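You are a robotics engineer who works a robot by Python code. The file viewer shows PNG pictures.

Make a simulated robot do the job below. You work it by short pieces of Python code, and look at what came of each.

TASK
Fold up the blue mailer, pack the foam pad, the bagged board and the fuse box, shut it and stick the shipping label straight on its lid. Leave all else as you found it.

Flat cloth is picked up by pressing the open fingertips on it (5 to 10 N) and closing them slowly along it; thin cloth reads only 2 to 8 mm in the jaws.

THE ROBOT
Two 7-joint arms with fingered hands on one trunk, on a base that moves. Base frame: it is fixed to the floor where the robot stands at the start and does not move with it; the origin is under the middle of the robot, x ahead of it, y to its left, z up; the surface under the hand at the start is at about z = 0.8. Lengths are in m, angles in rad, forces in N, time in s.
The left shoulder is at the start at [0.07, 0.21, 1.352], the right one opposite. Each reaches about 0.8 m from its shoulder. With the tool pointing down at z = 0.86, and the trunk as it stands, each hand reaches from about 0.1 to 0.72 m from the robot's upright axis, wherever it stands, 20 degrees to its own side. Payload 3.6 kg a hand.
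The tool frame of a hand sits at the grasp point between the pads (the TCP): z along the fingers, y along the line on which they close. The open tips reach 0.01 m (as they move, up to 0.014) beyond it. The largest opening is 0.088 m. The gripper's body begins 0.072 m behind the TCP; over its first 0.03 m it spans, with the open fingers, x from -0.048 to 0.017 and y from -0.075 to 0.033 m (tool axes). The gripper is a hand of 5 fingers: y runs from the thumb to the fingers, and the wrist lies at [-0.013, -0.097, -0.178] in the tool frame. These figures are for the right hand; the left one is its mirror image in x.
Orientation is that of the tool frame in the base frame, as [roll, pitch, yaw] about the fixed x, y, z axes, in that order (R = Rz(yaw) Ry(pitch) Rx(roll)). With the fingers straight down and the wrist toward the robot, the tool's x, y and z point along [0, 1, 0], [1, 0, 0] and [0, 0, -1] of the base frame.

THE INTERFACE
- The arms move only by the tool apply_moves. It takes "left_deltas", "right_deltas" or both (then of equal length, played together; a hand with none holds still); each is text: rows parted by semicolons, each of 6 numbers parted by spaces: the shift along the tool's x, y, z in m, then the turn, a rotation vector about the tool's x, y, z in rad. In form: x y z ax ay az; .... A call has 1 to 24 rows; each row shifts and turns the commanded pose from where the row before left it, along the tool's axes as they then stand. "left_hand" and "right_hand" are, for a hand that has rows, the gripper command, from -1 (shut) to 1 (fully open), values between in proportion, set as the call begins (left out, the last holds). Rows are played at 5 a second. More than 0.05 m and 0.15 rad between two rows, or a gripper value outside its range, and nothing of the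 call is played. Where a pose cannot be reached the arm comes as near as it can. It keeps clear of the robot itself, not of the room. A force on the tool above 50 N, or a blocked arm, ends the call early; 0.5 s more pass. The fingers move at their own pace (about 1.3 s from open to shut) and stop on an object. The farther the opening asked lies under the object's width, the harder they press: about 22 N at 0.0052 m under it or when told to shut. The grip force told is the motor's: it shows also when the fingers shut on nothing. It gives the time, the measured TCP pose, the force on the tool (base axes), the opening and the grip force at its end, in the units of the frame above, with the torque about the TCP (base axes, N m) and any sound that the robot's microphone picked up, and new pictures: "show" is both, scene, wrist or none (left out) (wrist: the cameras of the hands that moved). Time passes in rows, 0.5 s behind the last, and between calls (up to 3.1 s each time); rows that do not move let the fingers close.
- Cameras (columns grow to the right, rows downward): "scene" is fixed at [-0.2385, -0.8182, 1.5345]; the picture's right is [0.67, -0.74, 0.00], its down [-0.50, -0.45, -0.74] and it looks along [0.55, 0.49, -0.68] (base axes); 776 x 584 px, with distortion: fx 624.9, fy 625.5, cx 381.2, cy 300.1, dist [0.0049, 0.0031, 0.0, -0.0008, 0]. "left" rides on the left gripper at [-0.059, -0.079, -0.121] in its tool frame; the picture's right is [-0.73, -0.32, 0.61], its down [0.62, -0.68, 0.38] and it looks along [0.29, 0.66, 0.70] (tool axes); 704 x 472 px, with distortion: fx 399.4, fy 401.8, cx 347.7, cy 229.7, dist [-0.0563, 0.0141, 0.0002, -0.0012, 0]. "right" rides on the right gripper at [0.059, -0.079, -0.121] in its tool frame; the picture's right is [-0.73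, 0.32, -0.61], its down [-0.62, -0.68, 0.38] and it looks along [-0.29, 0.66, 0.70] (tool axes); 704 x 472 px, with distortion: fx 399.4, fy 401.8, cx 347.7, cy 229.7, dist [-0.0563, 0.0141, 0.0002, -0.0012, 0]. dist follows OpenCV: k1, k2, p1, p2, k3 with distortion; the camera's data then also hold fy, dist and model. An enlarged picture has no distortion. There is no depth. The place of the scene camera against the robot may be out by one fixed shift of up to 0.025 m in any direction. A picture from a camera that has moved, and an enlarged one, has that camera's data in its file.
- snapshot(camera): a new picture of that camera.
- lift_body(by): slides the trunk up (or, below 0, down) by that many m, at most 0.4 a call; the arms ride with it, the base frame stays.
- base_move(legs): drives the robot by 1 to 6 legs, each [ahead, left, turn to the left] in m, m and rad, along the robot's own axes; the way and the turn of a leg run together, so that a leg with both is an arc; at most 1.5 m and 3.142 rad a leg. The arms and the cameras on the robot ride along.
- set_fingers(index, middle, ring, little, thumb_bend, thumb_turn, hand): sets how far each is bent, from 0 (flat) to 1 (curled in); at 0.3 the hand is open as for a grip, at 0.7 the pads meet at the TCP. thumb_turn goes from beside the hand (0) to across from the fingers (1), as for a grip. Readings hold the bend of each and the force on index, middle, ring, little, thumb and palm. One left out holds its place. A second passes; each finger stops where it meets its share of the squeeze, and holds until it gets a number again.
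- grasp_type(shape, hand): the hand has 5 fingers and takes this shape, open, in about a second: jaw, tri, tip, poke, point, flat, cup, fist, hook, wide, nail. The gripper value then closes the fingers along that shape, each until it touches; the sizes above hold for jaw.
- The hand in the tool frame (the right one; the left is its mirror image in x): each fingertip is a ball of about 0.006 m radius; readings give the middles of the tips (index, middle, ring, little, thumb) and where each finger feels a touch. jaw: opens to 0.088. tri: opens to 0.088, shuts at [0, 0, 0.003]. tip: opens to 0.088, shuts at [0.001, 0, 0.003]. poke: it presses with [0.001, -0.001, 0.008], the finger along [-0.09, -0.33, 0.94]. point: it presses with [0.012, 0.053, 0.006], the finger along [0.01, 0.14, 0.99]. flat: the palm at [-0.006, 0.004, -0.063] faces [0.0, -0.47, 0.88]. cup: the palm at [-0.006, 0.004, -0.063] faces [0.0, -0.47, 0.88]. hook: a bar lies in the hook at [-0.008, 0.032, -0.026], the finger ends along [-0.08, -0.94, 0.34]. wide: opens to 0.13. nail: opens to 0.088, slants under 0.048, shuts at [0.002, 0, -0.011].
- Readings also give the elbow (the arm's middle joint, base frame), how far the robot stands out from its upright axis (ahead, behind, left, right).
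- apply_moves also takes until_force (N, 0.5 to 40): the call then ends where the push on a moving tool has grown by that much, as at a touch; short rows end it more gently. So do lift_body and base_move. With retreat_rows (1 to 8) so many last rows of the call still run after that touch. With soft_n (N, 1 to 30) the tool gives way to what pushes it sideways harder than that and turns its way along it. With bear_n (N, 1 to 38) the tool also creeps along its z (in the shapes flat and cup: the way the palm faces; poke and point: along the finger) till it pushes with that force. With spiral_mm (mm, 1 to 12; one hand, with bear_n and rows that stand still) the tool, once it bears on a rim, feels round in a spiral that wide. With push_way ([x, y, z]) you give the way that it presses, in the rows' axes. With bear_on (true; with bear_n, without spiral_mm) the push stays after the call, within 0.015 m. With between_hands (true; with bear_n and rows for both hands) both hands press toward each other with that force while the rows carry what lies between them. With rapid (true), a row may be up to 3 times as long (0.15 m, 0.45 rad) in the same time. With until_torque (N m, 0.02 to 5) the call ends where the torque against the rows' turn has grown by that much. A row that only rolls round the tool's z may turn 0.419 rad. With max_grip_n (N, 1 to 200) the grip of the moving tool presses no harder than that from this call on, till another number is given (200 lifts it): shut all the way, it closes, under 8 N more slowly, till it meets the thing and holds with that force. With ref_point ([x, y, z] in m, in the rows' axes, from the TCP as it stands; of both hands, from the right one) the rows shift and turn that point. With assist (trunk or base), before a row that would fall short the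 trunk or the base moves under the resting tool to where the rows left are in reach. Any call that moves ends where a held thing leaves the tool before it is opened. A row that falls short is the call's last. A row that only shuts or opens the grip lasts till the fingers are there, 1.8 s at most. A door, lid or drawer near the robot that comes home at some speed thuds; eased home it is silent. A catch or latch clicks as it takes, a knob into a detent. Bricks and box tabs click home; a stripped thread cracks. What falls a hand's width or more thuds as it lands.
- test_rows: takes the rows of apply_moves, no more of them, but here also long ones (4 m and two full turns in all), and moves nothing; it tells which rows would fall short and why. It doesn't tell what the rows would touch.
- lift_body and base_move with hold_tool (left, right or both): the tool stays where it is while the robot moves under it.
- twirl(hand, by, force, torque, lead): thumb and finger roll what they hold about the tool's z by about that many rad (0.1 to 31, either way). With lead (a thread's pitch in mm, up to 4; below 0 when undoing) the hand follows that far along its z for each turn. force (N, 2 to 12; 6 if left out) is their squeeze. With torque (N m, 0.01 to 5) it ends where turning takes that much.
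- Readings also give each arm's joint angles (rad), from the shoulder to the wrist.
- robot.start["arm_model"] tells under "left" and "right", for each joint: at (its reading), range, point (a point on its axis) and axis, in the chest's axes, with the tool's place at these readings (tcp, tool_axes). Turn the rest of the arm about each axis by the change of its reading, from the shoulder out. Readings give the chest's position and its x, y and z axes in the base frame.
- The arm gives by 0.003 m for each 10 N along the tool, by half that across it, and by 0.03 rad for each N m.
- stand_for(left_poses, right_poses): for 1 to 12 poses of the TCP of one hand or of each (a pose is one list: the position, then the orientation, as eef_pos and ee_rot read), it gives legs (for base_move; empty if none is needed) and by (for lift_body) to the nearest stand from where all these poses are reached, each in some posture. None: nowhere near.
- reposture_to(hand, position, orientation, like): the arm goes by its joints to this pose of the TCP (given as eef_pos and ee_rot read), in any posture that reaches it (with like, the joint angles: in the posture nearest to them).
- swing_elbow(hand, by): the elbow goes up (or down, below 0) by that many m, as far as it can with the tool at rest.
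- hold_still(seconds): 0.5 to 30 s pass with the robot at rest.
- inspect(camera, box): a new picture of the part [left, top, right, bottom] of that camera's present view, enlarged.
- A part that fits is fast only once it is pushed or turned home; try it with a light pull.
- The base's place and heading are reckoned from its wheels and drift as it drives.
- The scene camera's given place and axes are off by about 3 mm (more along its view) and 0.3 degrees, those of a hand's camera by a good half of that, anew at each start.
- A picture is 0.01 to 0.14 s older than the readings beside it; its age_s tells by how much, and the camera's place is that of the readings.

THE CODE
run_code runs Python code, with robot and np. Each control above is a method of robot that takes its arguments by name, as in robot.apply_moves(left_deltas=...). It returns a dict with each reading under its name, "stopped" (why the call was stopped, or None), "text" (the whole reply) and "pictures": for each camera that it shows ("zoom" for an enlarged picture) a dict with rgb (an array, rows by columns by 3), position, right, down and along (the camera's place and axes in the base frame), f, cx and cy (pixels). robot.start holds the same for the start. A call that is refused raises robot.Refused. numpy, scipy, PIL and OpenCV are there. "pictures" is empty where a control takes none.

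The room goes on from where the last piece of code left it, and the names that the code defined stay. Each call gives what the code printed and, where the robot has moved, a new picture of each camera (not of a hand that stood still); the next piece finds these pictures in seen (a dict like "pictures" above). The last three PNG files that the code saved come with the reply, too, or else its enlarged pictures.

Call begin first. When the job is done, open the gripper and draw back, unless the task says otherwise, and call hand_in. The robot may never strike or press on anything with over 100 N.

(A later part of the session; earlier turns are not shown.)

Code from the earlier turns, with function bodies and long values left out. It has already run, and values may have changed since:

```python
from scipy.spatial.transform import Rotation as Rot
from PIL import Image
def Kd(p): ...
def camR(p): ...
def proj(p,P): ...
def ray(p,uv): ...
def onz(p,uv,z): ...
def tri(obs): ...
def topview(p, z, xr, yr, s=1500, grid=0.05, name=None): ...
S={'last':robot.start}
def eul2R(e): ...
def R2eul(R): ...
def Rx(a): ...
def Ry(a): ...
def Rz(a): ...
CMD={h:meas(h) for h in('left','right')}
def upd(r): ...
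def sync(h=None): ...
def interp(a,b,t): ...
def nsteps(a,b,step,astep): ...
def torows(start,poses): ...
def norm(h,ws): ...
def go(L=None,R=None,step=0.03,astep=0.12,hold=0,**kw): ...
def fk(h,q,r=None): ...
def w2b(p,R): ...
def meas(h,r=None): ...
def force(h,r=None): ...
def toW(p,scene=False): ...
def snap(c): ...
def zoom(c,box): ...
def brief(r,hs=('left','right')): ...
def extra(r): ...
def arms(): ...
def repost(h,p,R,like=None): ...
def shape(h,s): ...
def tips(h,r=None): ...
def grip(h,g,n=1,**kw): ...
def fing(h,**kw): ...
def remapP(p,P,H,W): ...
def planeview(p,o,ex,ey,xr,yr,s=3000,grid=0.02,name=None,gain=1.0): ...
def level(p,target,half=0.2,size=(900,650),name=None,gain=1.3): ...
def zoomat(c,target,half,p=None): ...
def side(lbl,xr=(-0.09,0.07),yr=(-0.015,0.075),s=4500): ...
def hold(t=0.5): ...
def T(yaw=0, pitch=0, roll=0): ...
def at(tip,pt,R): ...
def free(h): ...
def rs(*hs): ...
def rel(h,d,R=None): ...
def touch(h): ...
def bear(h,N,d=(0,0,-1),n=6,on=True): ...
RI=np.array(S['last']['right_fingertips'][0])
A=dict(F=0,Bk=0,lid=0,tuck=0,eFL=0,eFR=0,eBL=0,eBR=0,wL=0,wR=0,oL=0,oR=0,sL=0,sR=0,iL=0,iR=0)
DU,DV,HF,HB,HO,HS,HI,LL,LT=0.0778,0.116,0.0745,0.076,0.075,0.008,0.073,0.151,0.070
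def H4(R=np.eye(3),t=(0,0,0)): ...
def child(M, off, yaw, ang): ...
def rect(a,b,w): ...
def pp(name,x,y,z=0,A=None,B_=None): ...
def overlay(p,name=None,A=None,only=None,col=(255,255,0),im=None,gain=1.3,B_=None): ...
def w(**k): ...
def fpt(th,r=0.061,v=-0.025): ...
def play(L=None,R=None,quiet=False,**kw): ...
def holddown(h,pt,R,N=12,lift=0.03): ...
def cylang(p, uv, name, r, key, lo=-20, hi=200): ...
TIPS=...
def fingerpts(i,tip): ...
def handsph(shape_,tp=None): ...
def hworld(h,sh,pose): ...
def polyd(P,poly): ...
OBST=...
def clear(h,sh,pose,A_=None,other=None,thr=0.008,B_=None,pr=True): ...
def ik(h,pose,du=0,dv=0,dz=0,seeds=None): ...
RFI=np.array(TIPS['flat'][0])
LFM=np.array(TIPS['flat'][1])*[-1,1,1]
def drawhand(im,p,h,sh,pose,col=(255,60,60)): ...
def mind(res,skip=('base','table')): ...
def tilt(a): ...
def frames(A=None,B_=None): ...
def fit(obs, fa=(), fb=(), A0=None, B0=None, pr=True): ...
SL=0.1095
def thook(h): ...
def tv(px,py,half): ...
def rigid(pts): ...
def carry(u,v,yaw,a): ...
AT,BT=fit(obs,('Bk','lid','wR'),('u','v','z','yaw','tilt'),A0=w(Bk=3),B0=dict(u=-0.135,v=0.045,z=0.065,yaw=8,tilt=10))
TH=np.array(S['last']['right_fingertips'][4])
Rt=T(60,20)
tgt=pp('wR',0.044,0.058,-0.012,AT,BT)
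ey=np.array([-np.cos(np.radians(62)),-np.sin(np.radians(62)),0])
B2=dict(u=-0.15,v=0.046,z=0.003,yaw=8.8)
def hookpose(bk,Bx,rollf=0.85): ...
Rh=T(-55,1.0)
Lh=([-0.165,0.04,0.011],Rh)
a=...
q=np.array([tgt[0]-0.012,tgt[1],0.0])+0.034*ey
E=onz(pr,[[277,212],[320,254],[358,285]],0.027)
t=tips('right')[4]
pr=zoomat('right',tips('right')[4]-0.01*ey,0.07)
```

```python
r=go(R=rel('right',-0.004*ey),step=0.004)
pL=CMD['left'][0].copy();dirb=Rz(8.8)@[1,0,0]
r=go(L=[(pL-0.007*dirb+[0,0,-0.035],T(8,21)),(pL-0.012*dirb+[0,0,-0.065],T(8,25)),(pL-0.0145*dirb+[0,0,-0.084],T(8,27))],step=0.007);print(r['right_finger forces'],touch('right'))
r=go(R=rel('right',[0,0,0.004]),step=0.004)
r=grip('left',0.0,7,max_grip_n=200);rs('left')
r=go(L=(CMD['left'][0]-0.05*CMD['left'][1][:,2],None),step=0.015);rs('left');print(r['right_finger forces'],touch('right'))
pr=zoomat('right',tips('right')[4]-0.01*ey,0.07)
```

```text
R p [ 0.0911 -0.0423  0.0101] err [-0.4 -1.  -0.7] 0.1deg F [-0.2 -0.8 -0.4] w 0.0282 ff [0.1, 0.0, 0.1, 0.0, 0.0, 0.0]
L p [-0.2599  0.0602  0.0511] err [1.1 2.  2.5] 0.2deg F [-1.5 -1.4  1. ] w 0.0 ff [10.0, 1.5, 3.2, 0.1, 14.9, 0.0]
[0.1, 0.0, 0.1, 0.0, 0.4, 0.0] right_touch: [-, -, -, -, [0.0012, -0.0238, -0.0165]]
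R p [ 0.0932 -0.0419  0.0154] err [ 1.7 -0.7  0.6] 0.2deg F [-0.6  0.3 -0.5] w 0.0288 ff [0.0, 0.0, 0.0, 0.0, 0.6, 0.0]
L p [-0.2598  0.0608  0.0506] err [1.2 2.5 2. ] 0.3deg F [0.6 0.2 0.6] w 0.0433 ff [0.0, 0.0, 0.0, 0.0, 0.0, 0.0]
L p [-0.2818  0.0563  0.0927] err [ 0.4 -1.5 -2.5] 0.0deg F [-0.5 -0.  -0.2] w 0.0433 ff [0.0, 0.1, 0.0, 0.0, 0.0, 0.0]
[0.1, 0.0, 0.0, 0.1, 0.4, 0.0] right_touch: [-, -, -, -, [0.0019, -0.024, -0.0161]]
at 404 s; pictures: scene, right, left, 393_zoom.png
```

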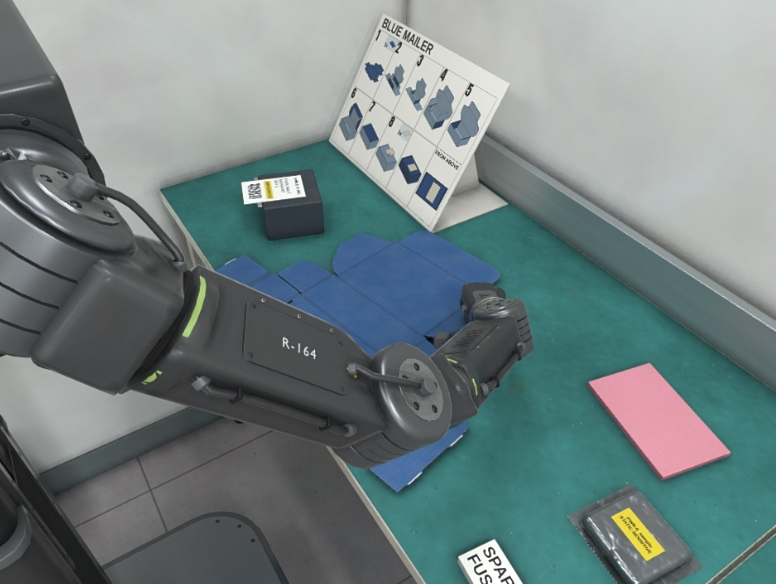

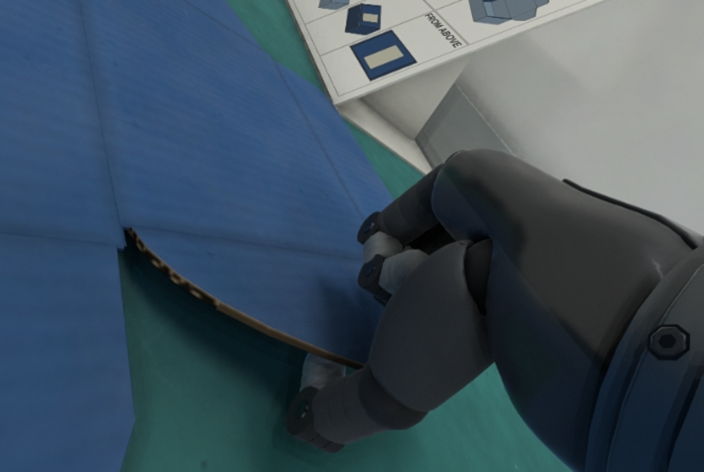

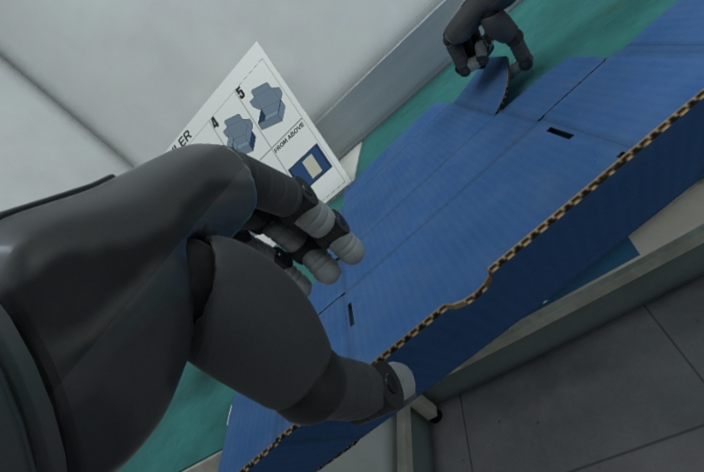

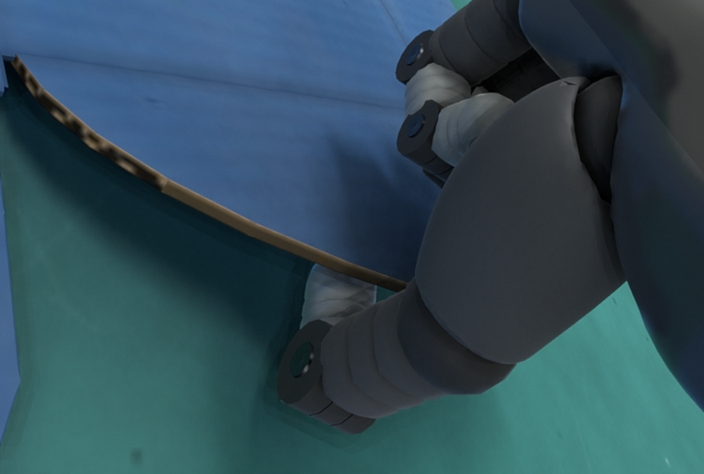

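```python
r=go(L=[rel('left',[0.02,0.02,0.05]),([-0.17,0.05,0.12],T(-45,5))],left_hand=1.0);rs('left')
Rh=T(-55,1.3)
r=go(L=([-0.158,0.025,0.025],Rh));rs('left');print(tips('left')[:,2])
r=go(L=rel('left',[0,0,-0.02]),step=0.002,until_force=3)
r=bear('left',16,n=7);print(tips('left')[:,2],r['right_finger forces'])
pl=snap('left');pr=snap('right')
B=dict(u=-0.152,v=0.046,z=0.003,yaw=8.8);A.update(Bk=5,wR=15)
overlay(pl,'o1.png');overlay(pr,'o2.png');
```

```text
L p [-0.1698  0.0496  0.1213] err [ 0.2 -0.4  1.3] 0.2deg F [-0.4 -0.1 -0.7] w 0.0808 ff [0.0, 0.1, 0.0, 0.0, 0.1, 0.0]
L p [-0.1592  0.0263  0.0263] err [-1.2  1.3  1.3] 0.3deg F [0.1 0.9 0.1] w 0.0808 ff [0.1, 0.0, 0.0, 0.0, 0.0, 0.0]
[0.0247 0.0251 0.0276 0.0434 0.0241]
  STOP: stopped in row 10 (left hand): the force on the tool changed by as much as was asked; the commanded pose now l
L p [-0.1595  0.026   0.0104] err [0. 0. 0.] 0.0deg F [-1.4 -0.9  1.5] w 0.0814 ff [0.1, 1.2, 0.0, 0.0, 0.2, 0.0]
L p [-0.1586  0.0246  0.011 ] err [ 0.8 -1.4  0.6] 0.8deg F [-3.6  4.4 17.8] w 0.0806 ff [0.0, 12.0, 0.1, 0.0, 5.8, 0.2]
[0.0101 0.0093 0.0131 0.0289 0.0077] [0.1, 0.0, 0.0, 0.0, 1.2, 0.1]
at 414 s; pictures: scene, left, o1.png, o2.png
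```

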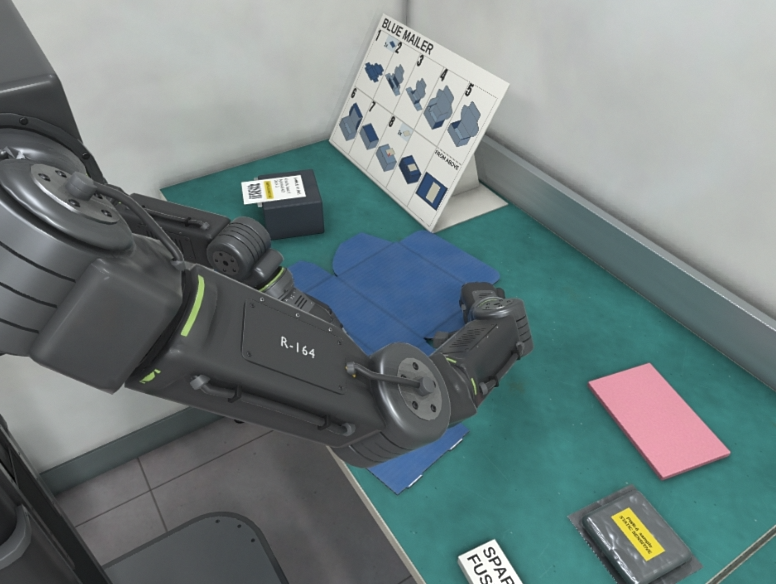

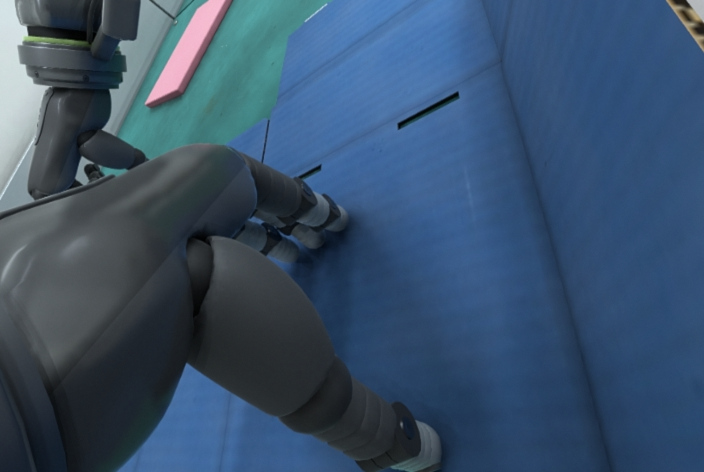

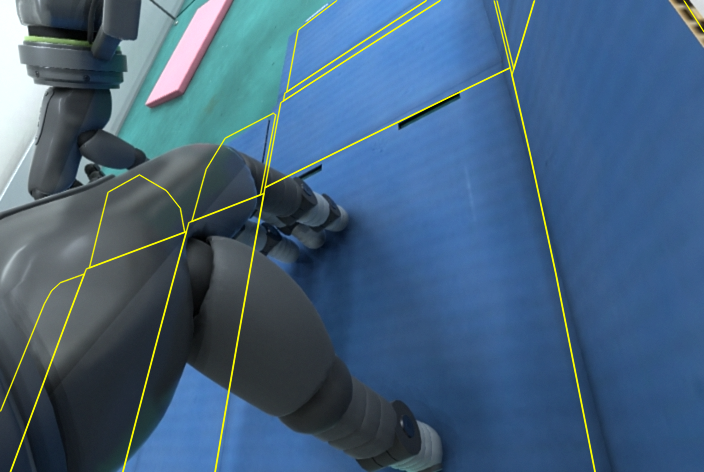

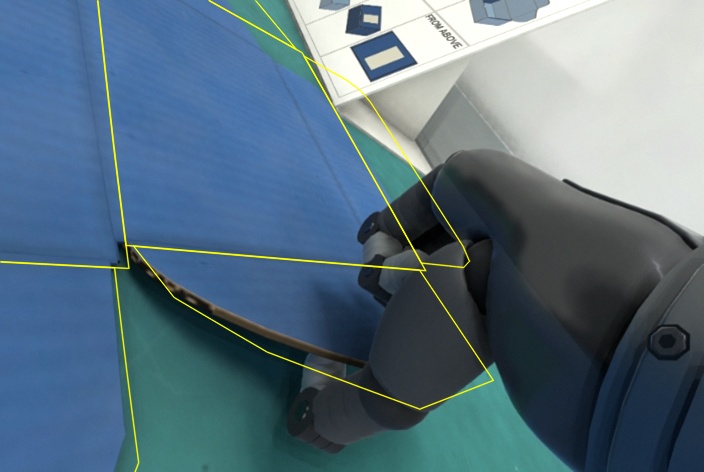

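```python
A,B=fit([(pl,'base',(-0.041,-SL),(429,111)),(pl,'base',(-DU,-DV),(501,62)),(pl,'oR',(HO,DU),(279,95)),(pr,'lid',(0,-0.104),(122,243)),(pr,'lid',(0,0.0),(79,35))][:4],('Bk',),('u','v','yaw'))
t0=tips('right')[4];M=frames(w(wR=22))['wR'];print('thumb in wing frame',(np.linalg.inv(M)@np.r_[t0,1])[:3],t0)
def hookpose(bk,wx=0.043,wy=0.058):
    e=min(1,bk/30);a=w(Bk=bk,lid=15*e,wR=20+14*e)
    pt=pp('wR',wx,wy,-0.009,a);ax=Rz(B['yaw'])@[0,-1,0]
    R=Rot.from_rotvec(ax*np.radians(max(0,bk+15*e-7)*0.95)).as_matrix()@T(60,20-12*e)
    return at(TH,pt,R),a,pt
for bk in(4,8,12,20,30): print(bk,hookpose(bk)[2])
```

```text
{'Bk': np.float64(3.8)} {'u': np.float64(-0.1536), 'v': np.float64(0.043), 'yaw': np.float64(10.2558)} res [ 2. -1.  5. -1. -1.  8.  3.  2.]
thumb in wing frame [ 0.0423  0.054  -0.0135] [ 0.0767 -0.066   0.015 ]
4 [ 0.0797 -0.0644  0.022 ]
8 [ 0.0771 -0.0646  0.0345]
12 [ 0.0733 -0.065   0.0467]
20 [ 0.0621 -0.0662  0.0694]
30 [ 0.0423 -0.0686  0.0937]
at 414 s; pictures: none, as the robot has not moved
```

```python
def hookpose(bk,wx=0.041,wy=0.055):
    e=min(1,bk/30);a=w(Bk=bk,lid=15*e,wR=20+14*e)
    pt=pp('wR',wx,wy,-0.009,a);ax=Rz(B['yaw'])@[0,-1,0]
    R=Rot.from_rotvec(ax*np.radians(max(0,bk+15*e-7)*0.95)).as_matrix()@T(60,20-10*e)
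    return at(TH,pt,R),a,pt
for bks in((4,8,12),(16,20),(25,30)):
    r=go(R=[hookpose(b)[0] for b in bks],step=0.007,astep=0.06);print(touch('right'))
pr=snap('right');overlay(pr,'o2.png',A=hookpose(30)[1]);
```

```text
R p [ 0.0858 -0.0394  0.0455] err [ 1.  -1.1  0.5] 0.3deg F [ 0.1  0.3 -0.4] w 0.029 ff [0.0, 0.1, 0.0, 0.1, 0.2, 0.1]
None
R p [ 0.0735 -0.0406  0.069 ] err [-0.7 -1.  -0.6] 0.3deg F [ 0.2  0.3 -0.5] w 0.029 ff [0.1, 0.0, 0.1, 0.1, 0.0, 0.0]
None
R p [ 0.0543 -0.0433  0.0967] err [-0.5 -1.   0.3] 0.1deg F [ 0.2 -0.1  1. ] w 0.029 ff [0.1, 0.0, 0.1, 0.0, 0.0, 0.0]
None
at 423 s; pictures: scene, right, o2.png
```

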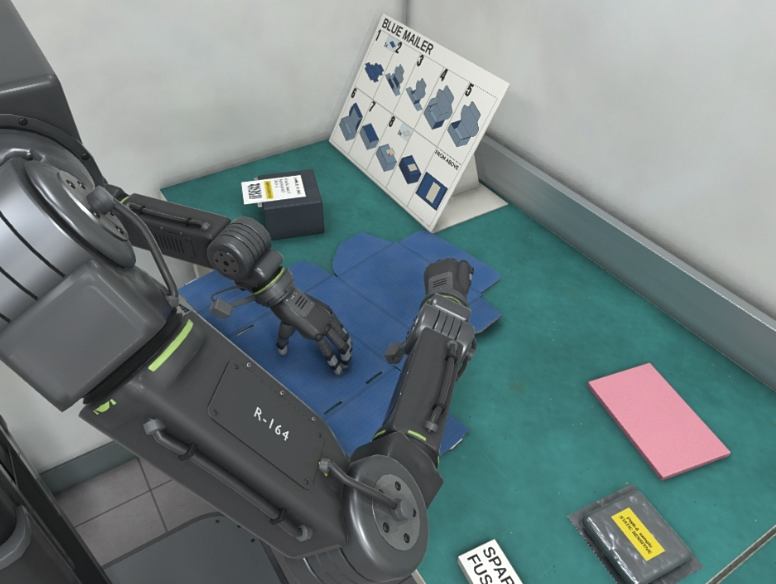

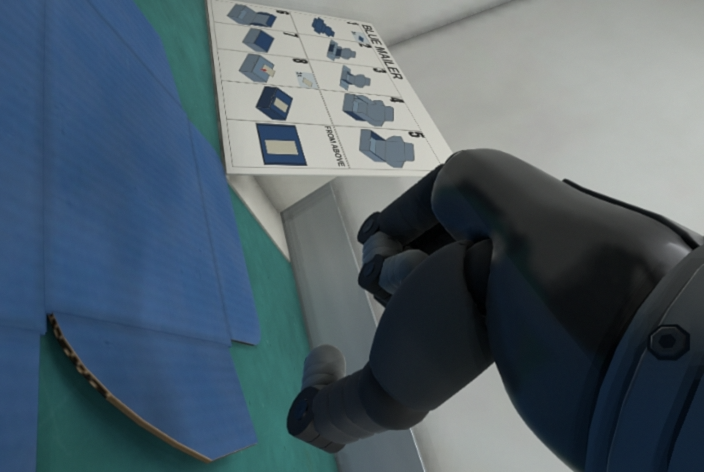

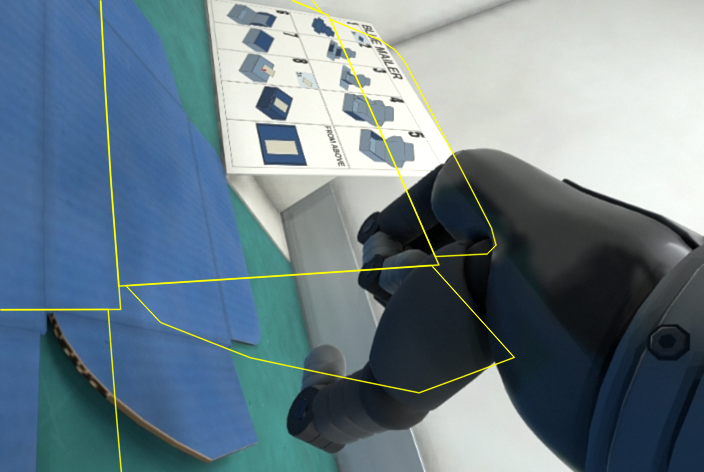

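```python
A.update(Bk=0,lid=0)
pz=zoom('scene',[400,230,560,360])
A,B=fit([(pl,'base',(-0.041,-SL),(429,111)),(pl,'base',(-DU,-DV),(501,62)),(pl,'oR',(HO,DU),(279,95)),(pr,'lid',(0,-0.104),(48,314)),(pr,'lid',(LL,-0.104),(231,341)),(pr,'wR',(0.067,0.068),(211,460)),(pr,'wR',(0.067,0.121),(257,442))],('wR',),('u','v','yaw'))
overlay(pr,'o1.png')
for yaw,pitch in((60,14),(68,14),(75,14)):
    Rs=T(yaw,pitch)
    for lv in(-0.185,-0.09):
        q=pp('lid',0.06,lv,0.007);print(yaw,lv,q,ik('right',at(RFI,q,Rs)));clear('right','flat',at(RFI,q,Rs),thr=0.008)
```

```text
{'wR': np.float64(13.5)} {'u': np.float64(-0.1564), 'v': np.float64(0.0432), 'yaw': np.float64(12.4369)} res [-1. -1.  0. -2. -6. 15. -5. -1. -0.  2.  2.  3.  1.  1.]
60 -0.185 [ 0.0922 -0.0914  0.01  ] (np.float64(0.0), array([ 0.6 ,  0.4 , -0.74,  0.77,  1.76, -0.79, -1.5 ]), array([-0.25, -0.31,  0.26]))
right flat | table/middle3:2 table/index3:4 table/ring3:4
60 -0.09 [0.0718 0.0014 0.01  ] (np.float64(0.0), array([ 0.56,  0.35, -0.88,  0.98,  1.57, -0.61, -1.19]), array([-0.26, -0.29,  0.24]))
right flat | wR/little3:-2 wR/ring3:-1 lid/middle3:-1 lid/index3:1 table/middle3:2 wR/ring2:3 wR/little2:3 table/index3:4 wR/middle3:4 table/ring3:4 lid/ring3:6
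68 -0.185 [ 0.0922 -0.0914  0.01  ] (np.float64(0.001), array([ 0.76,  0.23, -0.49,  0.34,  1.61, -1.03, -1.82]), array([-0.21, -0.26,  0.28]))
right flat | table/middle3:2 table/index3:4 table/ring3:4
68 -0.09 [0.0718 0.0014 0.01  ] (np.float64(0.0), array([ 0.62,  0.26, -0.77,  0.76,  1.63, -0.8 , -1.46]), array([-0.24, -0.26,  0.25]))
right flat | lid/middle3:-1 wR/little3:-1 wR/ring3:0 lid/index3:1 table/middle3:2 lid/ring3:3 wR/ring2:3 wR/little2:4 table/index3:4 table/ring3:4 wR/middle3:7
75 -0.185 [ 0.0922 -0.0914  0.01  ] (np.float64(0.094), array([ 0.88,  0.23, -1.08,  0.2 ,  2.18, -0.99, -1.97]), array([-0.19, -0.25,  0.3 ]))
right flat | table/middle3:2 table/index3:4 table/ring3:4
75 -0.09 [0.0718 0.0014 0.01  ] (np.float64(0.0), array([ 0.73,  0.12, -0.58,  0.44,  1.56, -0.99, -1.73]), array([-0.21, -0.23,  0.27]))
right flat | lid/middle3:-1 wR/little3:0 wR/ring3:1 lid/index3:1 lid/ring3:1 table/middle3:2 table/index3:4 wR/ring2:4 table/ring3:4 wR/little2:5
at 425 s; pictures: o1.png
```

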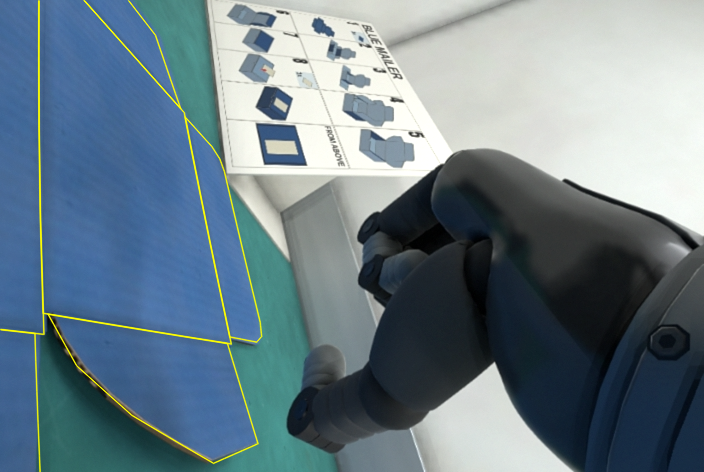

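```python
sync('left');rs('right')
R2=CMD['left'][1]@Rot.from_rotvec([np.radians(-2),0,0]).as_matrix()
r=go(L=(CMD['left'][0],R2),astep=0.012,hold=2,bear_n=8,bear_on=True,push_way=[0,0,1.]);piv=tips('left')[4];print(piv)
r=go(R=[rel('right',[-0.01,-0.05,0.03]),([-0.01,-0.19,0.10],T(25,10))]);rs('right')
shape('right','poke');hold(1.0)
e0=pp('iR',0.038,0.073+0.02);e0[2]=0.014;print(e0,pp('iR',0.038,0.073))
r=go(R=at(RI,e0,T(20,8)),step=0.02);rs('right')
r=go(R=rel('right',[0,0,-0.012]),step=0.002,until_force=2.5);sync('right')
t0=tips('right')[0];z0=CMD['right'][0][2]
ws=[]
for a in np.arange(-2,-19.1,-2.83):
    q=piv+Rz(a)@(t0-piv);q[2]=t0[2];ws.append(at(RI,q,T(20+a/2,8)))
pw=[float(x) for x in T(0,8).T@np.array([0,0,-1.])]
r=go(R=ws,step=0.006,bear_n=2,push_way=pw);sync('right')
r=go(R=[rel('right',[0.005,0,0.005]),rel('right',[0.02,-0.04,0.13],T(45,10))]);rs('right')
pl=snap('left');pr=snap('right')
a=topview(pl,0.003,(-0.25,0.25),(-0.25,0.25),s=1500);b=topview(pr,0.003,(-0.25,0.25),(-0.25,0.25),s=1500)
Image.fromarray(np.hstack([a,b])).save('top.png')
```

```text
L p [-0.159   0.0235  0.0113] err [-0.1 -1.1  0.5] 1.0deg F [-0.5  1.6  8.7] w 0.0786 ff [0.0, 0.0, 0.0, 0.0, 8.9, 0.0]
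[-0.1864  0.0632  0.0082]
R p [-0.0096 -0.1884  0.0989] err [ 0.4  1.6 -1.1] 0.4deg F [ 0.5 -0.7  0.8] w 0.0289 ff [0.0, 0.0, 0.0, 0.0, 0.0, 0.0]
[-0.0145 -0.1682  0.014 ] [-0.0341 -0.1725  0.003 ]
R p [-0.0153 -0.1714  0.0172] err [-1.2 -0.9  1. ] 0.4deg F [-0.2 -0.3  0.2] w 0.0 ff [0.0, 0.0, 0.0, 0.0, 0.0, 0.1]
  STOP: stopped in row 6 (right hand): the force on the tool changed by as much as was asked; the commanded pose now l
R p [-0.0133 -0.1716  0.0079] err [0. 0. 0.] 0.0deg F [-0.1  0.4 -1.1] w 0.0 ff [0.1, 0.1, 0.1, 0.1, 0.1, 0.1]
R p [-0.0997 -0.2152  0.0098] err [-0.3  0.5  2.1] 0.3deg F [3.3 1.2 3.5] w 0.0 ff [5.6, 0.1, 0.0, 0.0, 0.0, 0.0]
R p [-0.0804 -0.2557  0.1391] err [-0.7 -0.5 -0.7] 0.5deg F [0.6 0.7 0.7] w 0.0 ff [0.1, 0.0, 0.1, 0.0, 0.0, 0.1]
at 447 s; pictures: scene, right, top.png
```

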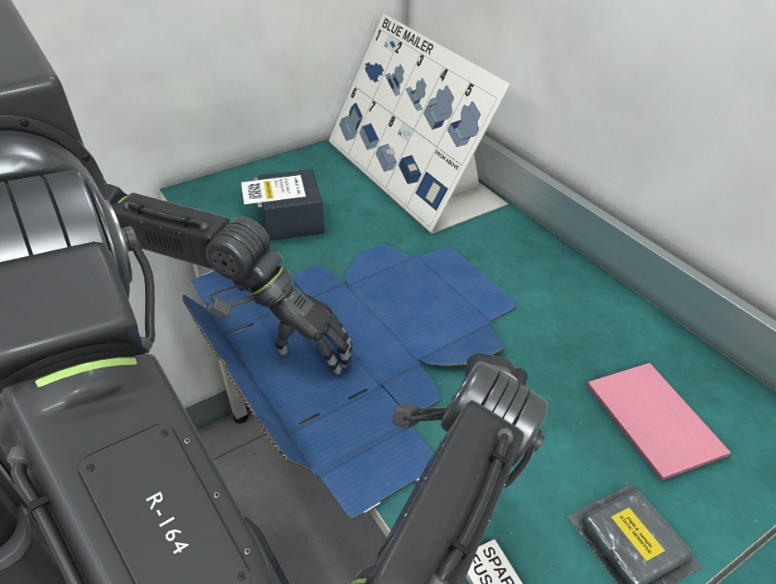

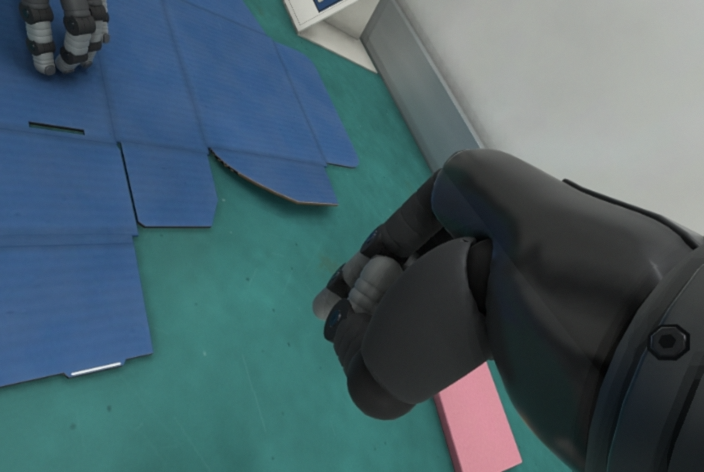

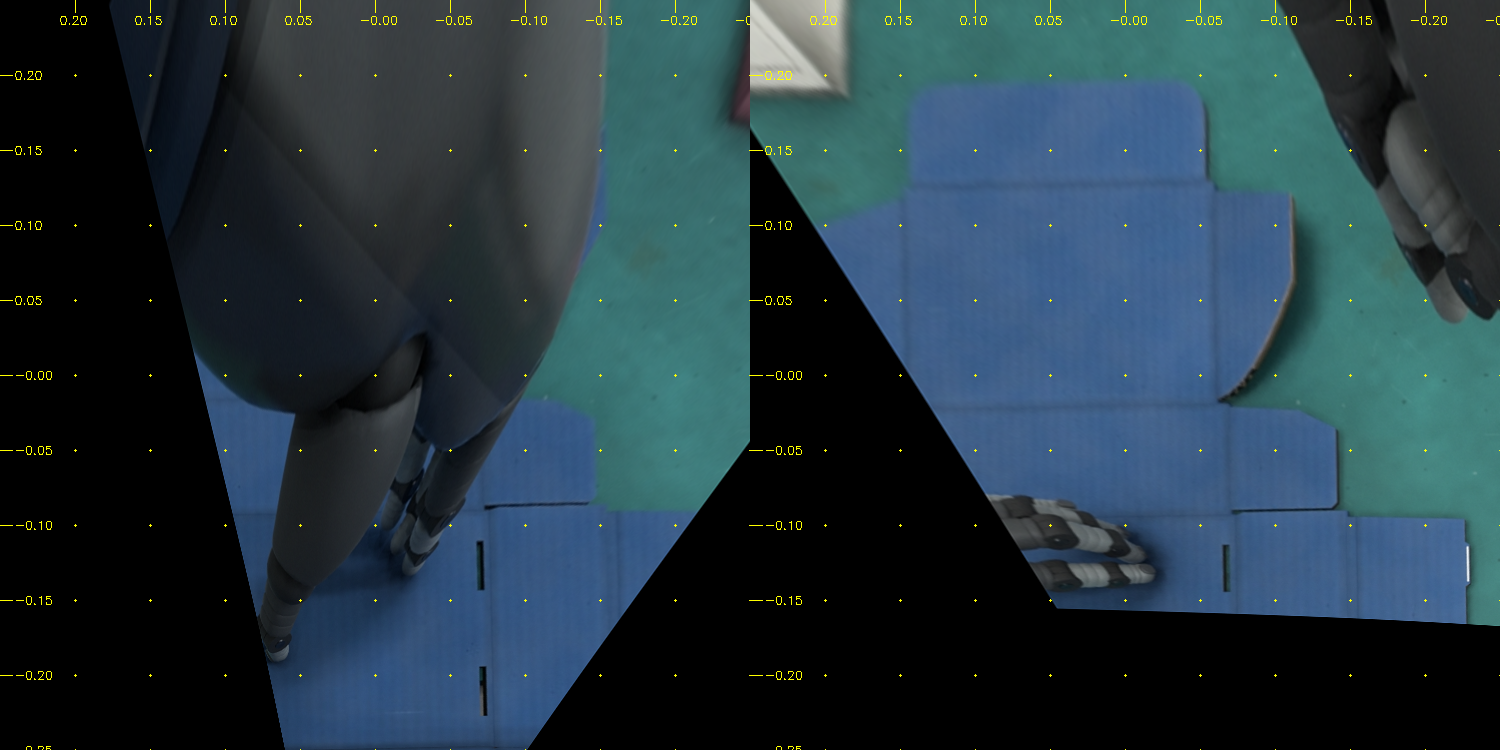

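```python
B=dict(u=-0.171,v=0.040,z=0.003,yaw=1.0);A.update(wR=13.5,Bk=0,lid=0)
sync('left')
r=go(L=rel('left',[0,0,0.09]));rs('left')
shape('right','flat')
Rp=T(B['yaw'],25);P=pp('F',0.052,-0.035,-0.0015)
r=go(L=[([-0.25,0.07,0.14],T(-10,18)),(P-0.06*Rp[:,2],Rp)],left_hand=0.0);rs('left')
r=go(L=(P,Rp),step=0.01,until_force=4)
r=grip('left',-1,6,max_grip_n=10);print(r['left_finger forces'])
ful=np.array([-0.204,0,0.0]);pose0=(CMD['left'][0].copy(),CMD['left'][1].copy())
def saw(a,k=0.6): return (ful+Ry(-a)@(pose0[0]-ful),Ry(-a*k)@pose0[1])
r=go(L=[saw(a) for a in(5,10,15,20,25)],step=0.003,astep=0.02);arms()
pr=snap('right');pz=zoom('scene',[170,160,600,500])
```

```text
L p [-0.1602  0.0255  0.1006] err [-0.3  0.7 -0.6] 0.9deg F [ 0.2 -0.4  0. ] w 0.0819 ff [0.1, 0.1, 0.0, 0.1, 0.1, 0.0]
  >> left hand out of reach, approached as far as the arm can: row 6 (row 6: joint 4 at its end (1 is at the shoulder); short by 0.014 m and 0.087 rad)
L p [-0.2265  0.0584  0.1276] err [ 77.8 -14.3  27.4] 25.0deg F [ 0.   0.3 -0.4] w 0.0434 ff [0.0, 0.0, 0.0, 0.2, 0.0, 0.1]
L p [-0.2793  0.0724  0.046 ] err [-0.3 -0.7  0.2] 0.1deg F [-0.6  0.2  1. ] w 0.0437 ff [0.0, 0.0, 0.1, 0.0, 1.0, 0.2]
L p [-0.2777  0.073   0.0447] err [ 1.3 -0.1 -1.1] 0.0deg F [-0.4  0.2 -0.3] w 0.0 ff [0.0, 0.1, 0.0, 0.0, 0.4, 0.0]
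[0.0, 0.1, 0.0, 0.0, 0.4, 0.0]
L p [-0.2904  0.0723  0.0082] err [ 0.9 -0.8 -1.6] 0.3deg F [-0.6  0.2  1. ] w 0.0 ff [0.0, 0.1, 0.0, 0.1, 0.0, 0.1]
left q [-0.688, 0.337, -0.827, 1.773, -1.953, -0.981, 2.0] elbowW [-0.6043  0.2968  0.2415]
right q [-0.112, 1.112, -0.244, 2.051, 1.283, -0.71, -0.389] elbowW [-0.422  -0.4784  0.3367]
chestW [-0.502   0.0035  0.4833] base [-0.1761, -0.2437, -0.275]
at 466 s; pictures: scene, left, 426_zoom.png
```

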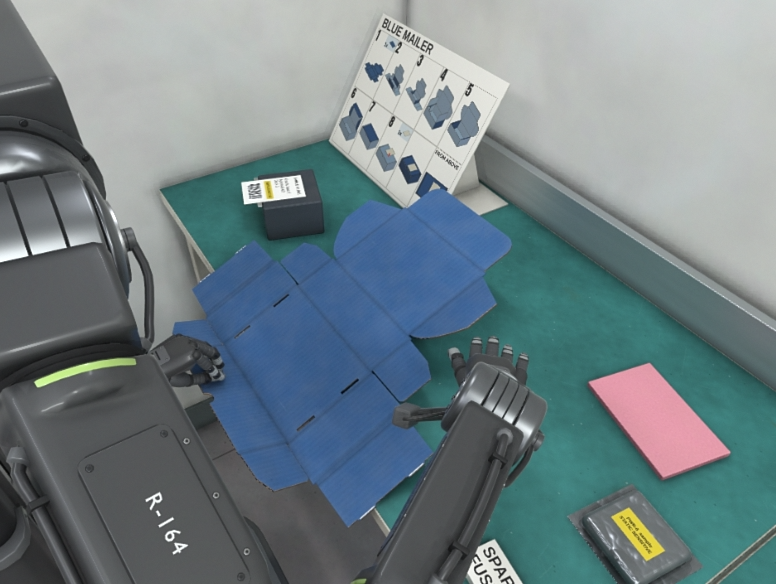

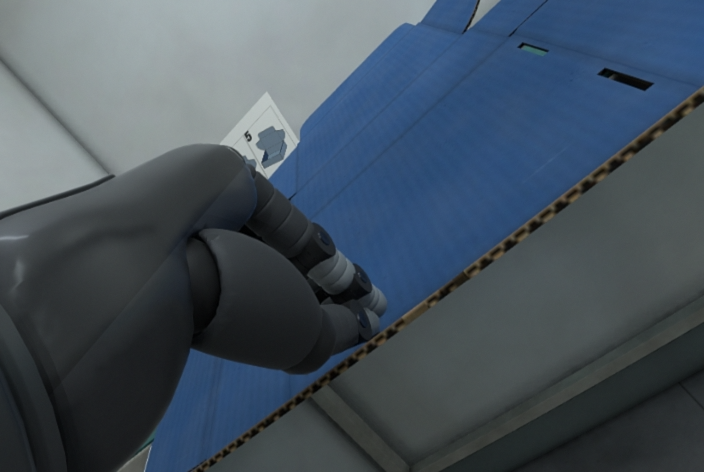

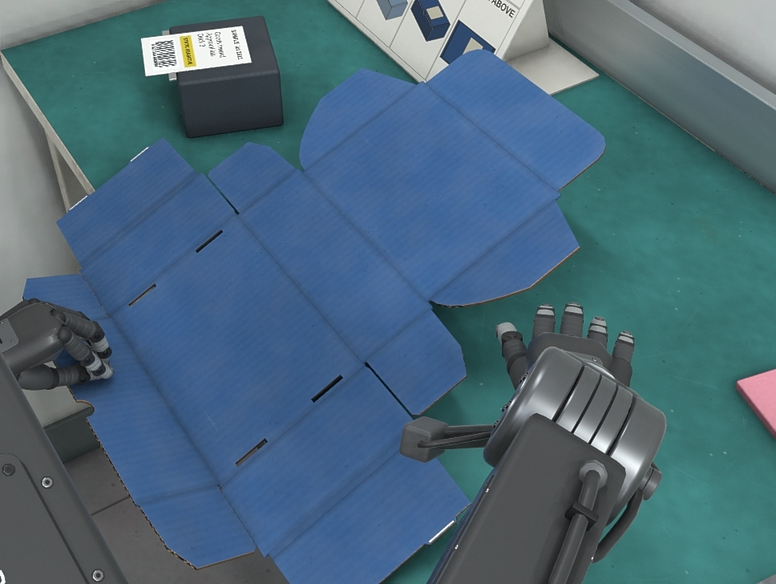

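```python
class Short(Exception): pass
_extra0=extra
def extra(r):
    _extra0(r)
    if 'out of reach' in r['text'] and not S.get('lax'):
        sync();brief(r);raise Short('fell short')
pl=snap('left')
obs=[(pz,'base',(0.041,SL),(209,241)),(pz,'base',(-0.041,SL),(142,294)),(pz,'base',(0.041,-SL),(327,389)),(pz,'base',(-0.041,-SL),(251,452)),(pz,'lid',(0,-0.104),(431,302)),(pz,'lid',(LL,-0.104),(560,197)),(pz,'lid',(0,0.104),(303,170)),(pz,'lid',(LL,0.104),(424,81)),(pz,'wR',(0.067,0.121),(579,247)),(pz,'wR',(0.067,0.068),(532,286)),
 (pl,'base',(0.041,-SL),(533,49)),(pl,'base',(-0.041,-SL),(625,79)),(pz,'eFR',(0.072,-0.058),(196,568))]
AT,BT=fit(obs,('Bk','lid','F'),('u','v','z','yaw','tilt'),A0=w(Bk=-6,lid=-3,F=45),B0=dict(u=-0.171,v=0.04,z=-0.012,yaw=1,tilt=-18))
print(pp('lid',0.06,-0.104,0,AT,BT),pp('wR',0.067,0.068,0,AT,BT),pp('eBR',0.072,0.058,0,AT,BT))
Rs=T(74,20)
for lv in(-0.20,-0.13,-0.06,-0.04):
    q=pp('lid',0.06,lv,0,AT,BT);q[2]=0.016;print(lv,q,ik('right',at(RFI,q,Rs)));clear('right','flat',at(RFI,q,Rs),AT,B_=BT,thr=0.015)
Image.fromarray(pr['rgb']).save('o1.png');overlay(pr,'o1.png',A=AT,B_=BT);
```

```text
{'Bk': np.float64(-5.7), 'lid': np.float64(2.3), 'F': np.float64(49.3)} {'u': np.float64(-0.1785), 'v': np.float64(0.0398), 'z': np.float64(-0.0191), 'yaw': np.float64(1.1548), 'tilt': np.float64(-23.747)} res [-2. -1. -3.  2. -0. -1. -1.  2. -3. -1.  3. -4.  0.  3.  0.  0.  6. -1.  3.  1. -1.  0.  0.  2. -2. -1.]
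[ 0.0165 -0.0599  0.0889] [ 0.0197 -0.1248  0.1069] [-0.0554 -0.1409  0.063 ]
-0.2 [ 0.0183 -0.1558  0.016 ] (np.float64(0.0), array([ 0.54,  0.43, -0.42,  0.63,  1.73, -1.21, -1.9 ]), array([-0.27, -0.32,  0.25]))
right flat | bag/flange:-2 bag/palm:-1 table/middle3:9 table/index3:10 table/ring3:10 table/little3:14
-0.13 [ 0.017  -0.0859  0.016 ] (np.float64(0.0), array([ 0.49,  0.43, -0.61,  0.84,  1.8 , -1.02, -1.74]), array([-0.28, -0.32,  0.24]))
right flat | table/middle3:9 table/index3:10 table/ring3:10 table/little3:14
-0.06 [ 0.0157 -0.0159  0.016 ] (np.float64(0.0), array([ 0.52,  0.39, -0.81,  0.93,  1.85, -0.84, -1.63]), array([-0.27, -0.3 ,  0.24]))
right flat | table/middle3:9 table/index3:10 iR/cam:10 table/ring3:10 table/little3:14
-0.04 [0.0153 0.0041 0.016 ] (np.float64(0.0), array([ 0.5 ,  0.34, -0.76,  0.94,  1.75, -0.84, -1.59]), array([-0.28, -0.29,  0.23]))
right flat | eBR/cam:5 table/middle3:9 sR/cam:10 table/index3:10 table/ring3:10 iR/cam:10 oR/cam:11 eBR/flange:13 table/little3:14 eBR/palm:15
at 466 s; pictures: o1.png
```

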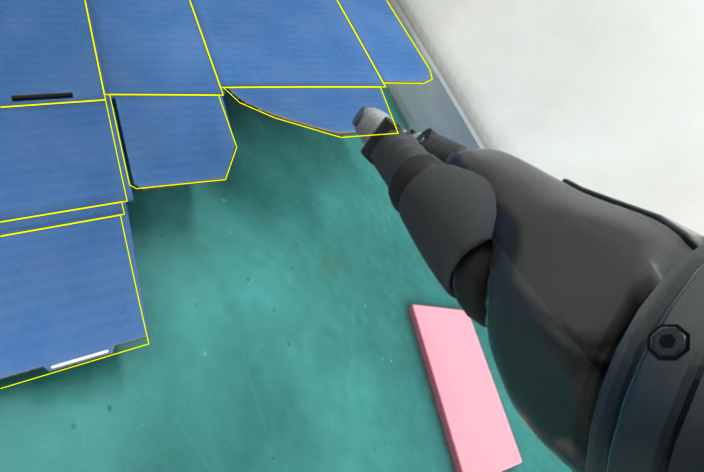

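```python
OBST['bag']=([-0.03,-0.505,0],[0.095,-0.37,0.03])
rs('right')
ws=[at(RFI,q,Rs) for q in([0.045,-0.175,0.12],[0.045,-0.165,0.035],[0.045,-0.025,0.03])]
for p_ in ws: clear('right','flat',p_,AT,B_=BT,thr=0.02)
r=go(R=ws[:2],step=0.02);rs('right')
r=go(R=ws[2],step=0.01,until_force=3);print(tips('right'))
r=go(L=[saw(a) for a in(20,15,10,5)],step=0.003,astep=0.02);print(S['last']['right_finger forces'],touch('right'))
pz=zoom('scene',[170,160,600,500])
```

```text
right flat | 
right flat | 
right flat | 
R p [ 0.0372 -0.234  -0.0106] err [ 2.  -0.1  1. ] 0.5deg F [ 1.1 -0.2 -0.1] w 0.0 ff [0.0, 0.0, 0.0, 0.1, 0.0, 0.0]
R p [ 0.0329 -0.0923 -0.0171] err [-2.3  1.6 -0.5] 0.3deg F [0.1 0.3 0. ] w 0.0 ff [0.1, 0.0, 0.0, 0.0, 0.0, 0.0]
[[ 0.0414 -0.0225  0.0303]
 [ 0.0632 -0.0186  0.0286]
 [ 0.0774 -0.0329  0.0263]
 [ 0.0901 -0.0575  0.0323]
 [ 0.0096 -0.0523  0.0357]]
L p [-0.2819  0.0736  0.0384] err [ 0.7  0.5 -0.7] 0.4deg F [-0.1  0.2 -0.6] w 0.0 ff [0.0, 0.0, 0.0, 0.0, 0.0, 0.0]
[0.1, 0.0, 0.0, 0.0, 0.0, 0.7] None
at 479 s; pictures: scene, right, left, 432_zoom.png
```

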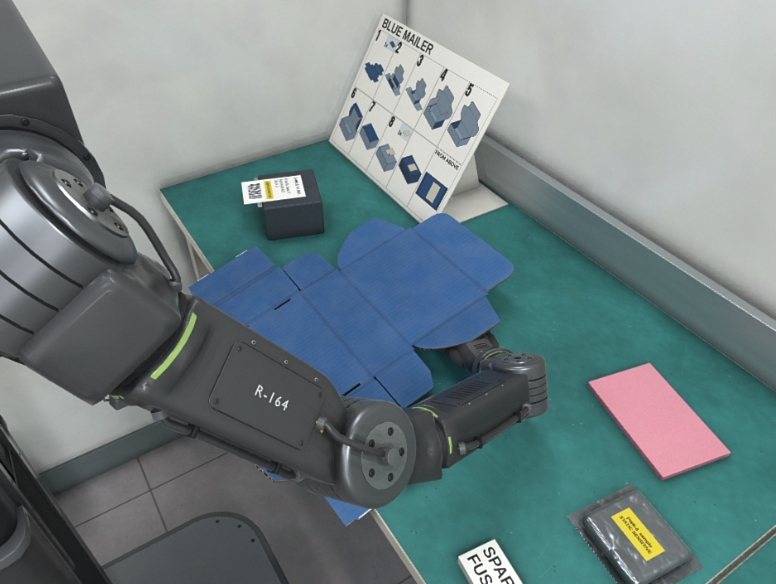

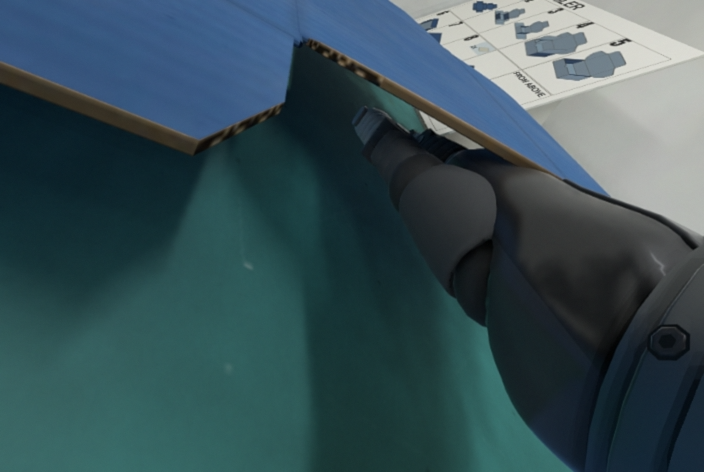

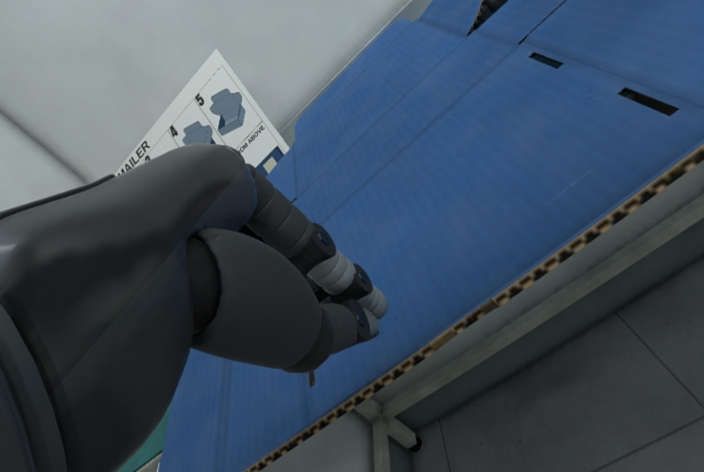

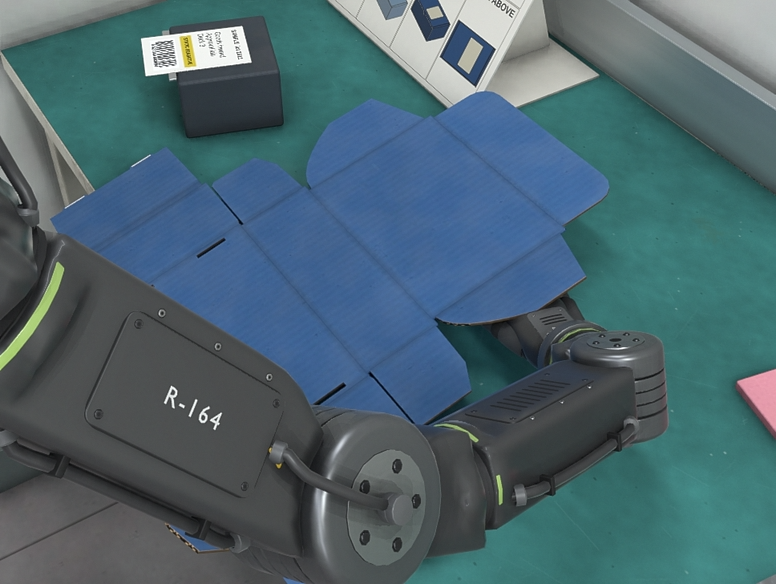

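```python
pl=snap('left')
AT,BT=fit([(pz,'base',(0.041,SL),(211,248)),(pz,'lid',(0,-0.104),(436,318)),(pz,'lid',(LL,-0.104),(565,229)),(pz,'lid',(0,0.104),(309,188)),(pz,'lid',(LL,0.104),(433,117)),(pl,'base',(0.041,-SL),(545,61)),(pl,'base',(-0.041,-SL),(648,102))],('Bk','lid'),('u','v','z','yaw','tilt'),A0=w(Bk=0,lid=0),B0=dict(u=-0.178,v=0.04,z=-0.01,yaw=1,tilt=-14))
B=dict(u=BT['u']-0.002,v=BT['v'],z=0.003,yaw=BT['yaw']);print(B)
RFT=np.array(TIPS['flat'][4])
def spat(phi,rad,vrel=-0.092,R=None):
    M=frames()['base'];q=(M@np.array([DU+rad*np.cos(np.radians(phi)),vrel,rad*np.sin(np.radians(phi)),1]))[:3]
    return at(RFT,q,Rs if R is None else R)
out=[]
for u0 in(0.015,0.025,0.035):
    for pitch in(0,3,6,9):
        for yaw in(-10,-25,-40):
            Lp=at(LFM,pp('base',u0,-0.10,0.004),T(yaw,pitch))
            res=clear('left','flat',Lp,w(Bk=130,lid=12,F=50,wR=20),thr=0.05,pr=False);out.append((mind(res,('base','table','oR')),u0,pitch,yaw))
out.sort(key=lambda x:-x[0][0])
for o in out[:6]:print(round(o[0][0]*1000),o[0][1],o[1:])
Lp=at(LFM,pp('base',out[0][1],-0.10,0.004),T(out[0][3],out[0][2]));print(ik('left',Lp,0,0,0.03))
for phi,rad in((17,0.115),(40,0.11),(65,0.105),(90,0.10),(110,0.10),(130,0.10)):
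    print(phi,ik('right',spat(phi,rad),0,0,0.03));clear('right','flat',spat(phi,rad),w(Bk=phi+(12 if phi<50 else 3),lid=12,wR=25),other=('left','flat',Lp),thr=0.006)
```

```text
{'Bk': np.float64(-2.4), 'lid': np.float64(-2.0)} {'u': np.float64(-0.182), 'v': np.float64(0.0392), 'z': np.float64(-0.012), 'yaw': np.float64(1.5429), 'tilt': np.float64(-14.6044)} res [-1.  0. -2. -1.  3. -0.  0.  2. -1.  0.  1. -0. -0.  0.]
{'u': np.float64(-0.18403663723130437), 'v': np.float64(0.03915623125299981), 'z': 0.003, 'yaw': np.float64(1.5428738049155586)}
0 ('F', 'flange') (0.035, 9, -25)
0 ('F', 'flange') (0.015, 6, -25)
-1 ('F', 'flange') (0.025, 6, -10)
-1 ('tuck', 'wrist') (0.035, 6, -10)
-2 ('tuck', 'wrist') (0.015, 3, -10)
-3 ('F', 'palm') (0.015, 6, -10)
(np.float64(0.0), array([-0.3 ,  0.21, -0.88,  1.75, -0.62, -0.72,  0.75]), array([-0.51,  0.26,  0.22]))
17 (np.float64(0.0), array([ 0.57,  0.19, -0.49,  0.6 ,  1.62, -1.01, -1.8 ]), array([-0.25, -0.25,  0.27]))
right flat | 
40 (np.float64(0.0), array([ 0.49,  0.44, -0.79,  1.07,  1.78, -0.84, -1.52]), array([-0.28, -0.32,  0.27]))
right flat | 
65 (np.float64(0.0), array([ 0.43,  0.61, -0.88,  1.38,  1.77, -0.72, -1.34]), array([-0.31, -0.36,  0.28]))
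right flat | wR/thumb2:-2 wR/thumb3:-2 lid/thumb2:-2 lid/thumb3:-1 wR/thumb1:4
90 (np.float64(0.0), array([ 0.35,  0.73, -0.93,  1.57,  1.74, -0.62, -1.26]), array([-0.33, -0.39,  0.29]))
right flat | wR/thumb2:-3 wR/thumb3:-2 lid/thumb2:-2 lid/thumb3:-2
110 (np.float64(0.0), array([ 0.14,  0.7 , -0.73,  1.67,  1.58, -0.68, -1.23]), array([-0.38, -0.39,  0.27]))
right flat | wR/thumb2:-2 lid/thumb2:-1 wR/thumb3:-1 lid/thumb3:-1
130 (np.float64(0.0), array([ 0.14,  0.77, -0.87,  1.69,  1.67, -0.54, -1.3 ]), array([-0.38, -0.4 ,  0.28]))
right flat | wR/thumb2:0 lid/thumb2:0 lid/thumb3:0 wR/thumb3:0
at 481 s; pictures: none, as the robot has not moved
```

```python
rs('left')
r=go(L=([-0.275,0.075,0.08],T(0,20)),step=0.015);rs('left')
r=upd(robot.lift_body(by=0.03,hold_tool='both'));extra(r);brief(r);sync()
shape('left','flat');hold(1.0);print(tips('left'))
hp=pp('base',0.028,-0.10,0.004)
ws=[at(LFM,hp+[-0.01,0.06,0.10],T(-15,5)),at(LFM,hp+[0,0,0.04],T(-25,-3))]
for p_ in ws: print(ik('left',p_));clear('left','flat',p_,AT,B_=BT,other=('right','flat',meas('right')),thr=0.02)
r=go(L=ws,step=0.02);rs('left')
r=go(L=rel('left',[0,0,-0.045]),step=0.004,until_force=5);print(tips('left'),touch('left'),r['right_finger forces'])
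```

```text
L p [-0.2746  0.0747  0.0803] err [ 0.4 -0.3  0.3] 0.2deg F [-0.4 -0.4  0.5] w 0.0 ff [0.0, 0.1, 0.0, 0.1, 0.0, 0.1]
L p [-0.2743  0.0753  0.0806] err [0.3 0.6 0.3] 0.1deg F [ 0.4 -0.3  0.5] w 0.0 ff [0.0, 0.0, 0.0, 0.0, 0.0, 0.1]
R p [ 0.0331 -0.0933 -0.0184] err [-2.   0.5 -1.8] 0.1deg F [ 0.7  0.5 -1.4] w 0.0 ff [0.1, 0.0, 0.0, 0.0, 0.0, 0.6]
[[-0.2065  0.0663  0.1225]
 [-0.1959  0.0841  0.1256]
 [-0.2025  0.1031  0.1274]
 [-0.2247  0.1213  0.1295]
 [-0.2432  0.0411  0.1335]]
(np.float64(0.0), array([-0.47,  0.25, -0.83,  2.23, -0.59, -1.11,  0.61]), array([-0.55,  0.27,  0.23]))
left flat | 
(np.float64(0.0), array([-0.29,  0.16, -0.87,  2.  , -0.37, -1.15,  0.46]), array([-0.5 ,  0.24,  0.21]))
left flat | 
L p [-0.2398 -0.0307  0.0349] err [-0.9 -0.8 -1. ] 0.1deg F [ 0.7 -0.5  0.8] w 0.0 ff [0.0, 0.0, 0.0, 0.0, 0.0, 0.0]
  STOP: stopped in row 12 (left hand): the force on the tool changed by as much as was asked; the commanded pose now l
L p [-0.2394 -0.0309 -0.0003] err [0. 0. 0.] 0.0deg F [ 1.7 -0.6  2.5] w 0.0 ff [0.1, 2.8, 0.0, 0.1, 0.0, 0.1]
[[-0.1708 -0.074   0.0145]
 [-0.1531 -0.0606  0.0131]
 [-0.1521 -0.0422  0.0185]
 [-0.1616 -0.0166  0.0271]
 [-0.2096 -0.0828  0.0374]] left_touch: [-, [0.0096, 0.0901, -0.0126], -, -, -] [0.3, 0.0, 0.0, 0.1, 0.0, 0.8]
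at 493 s; pictures: scene, left
```

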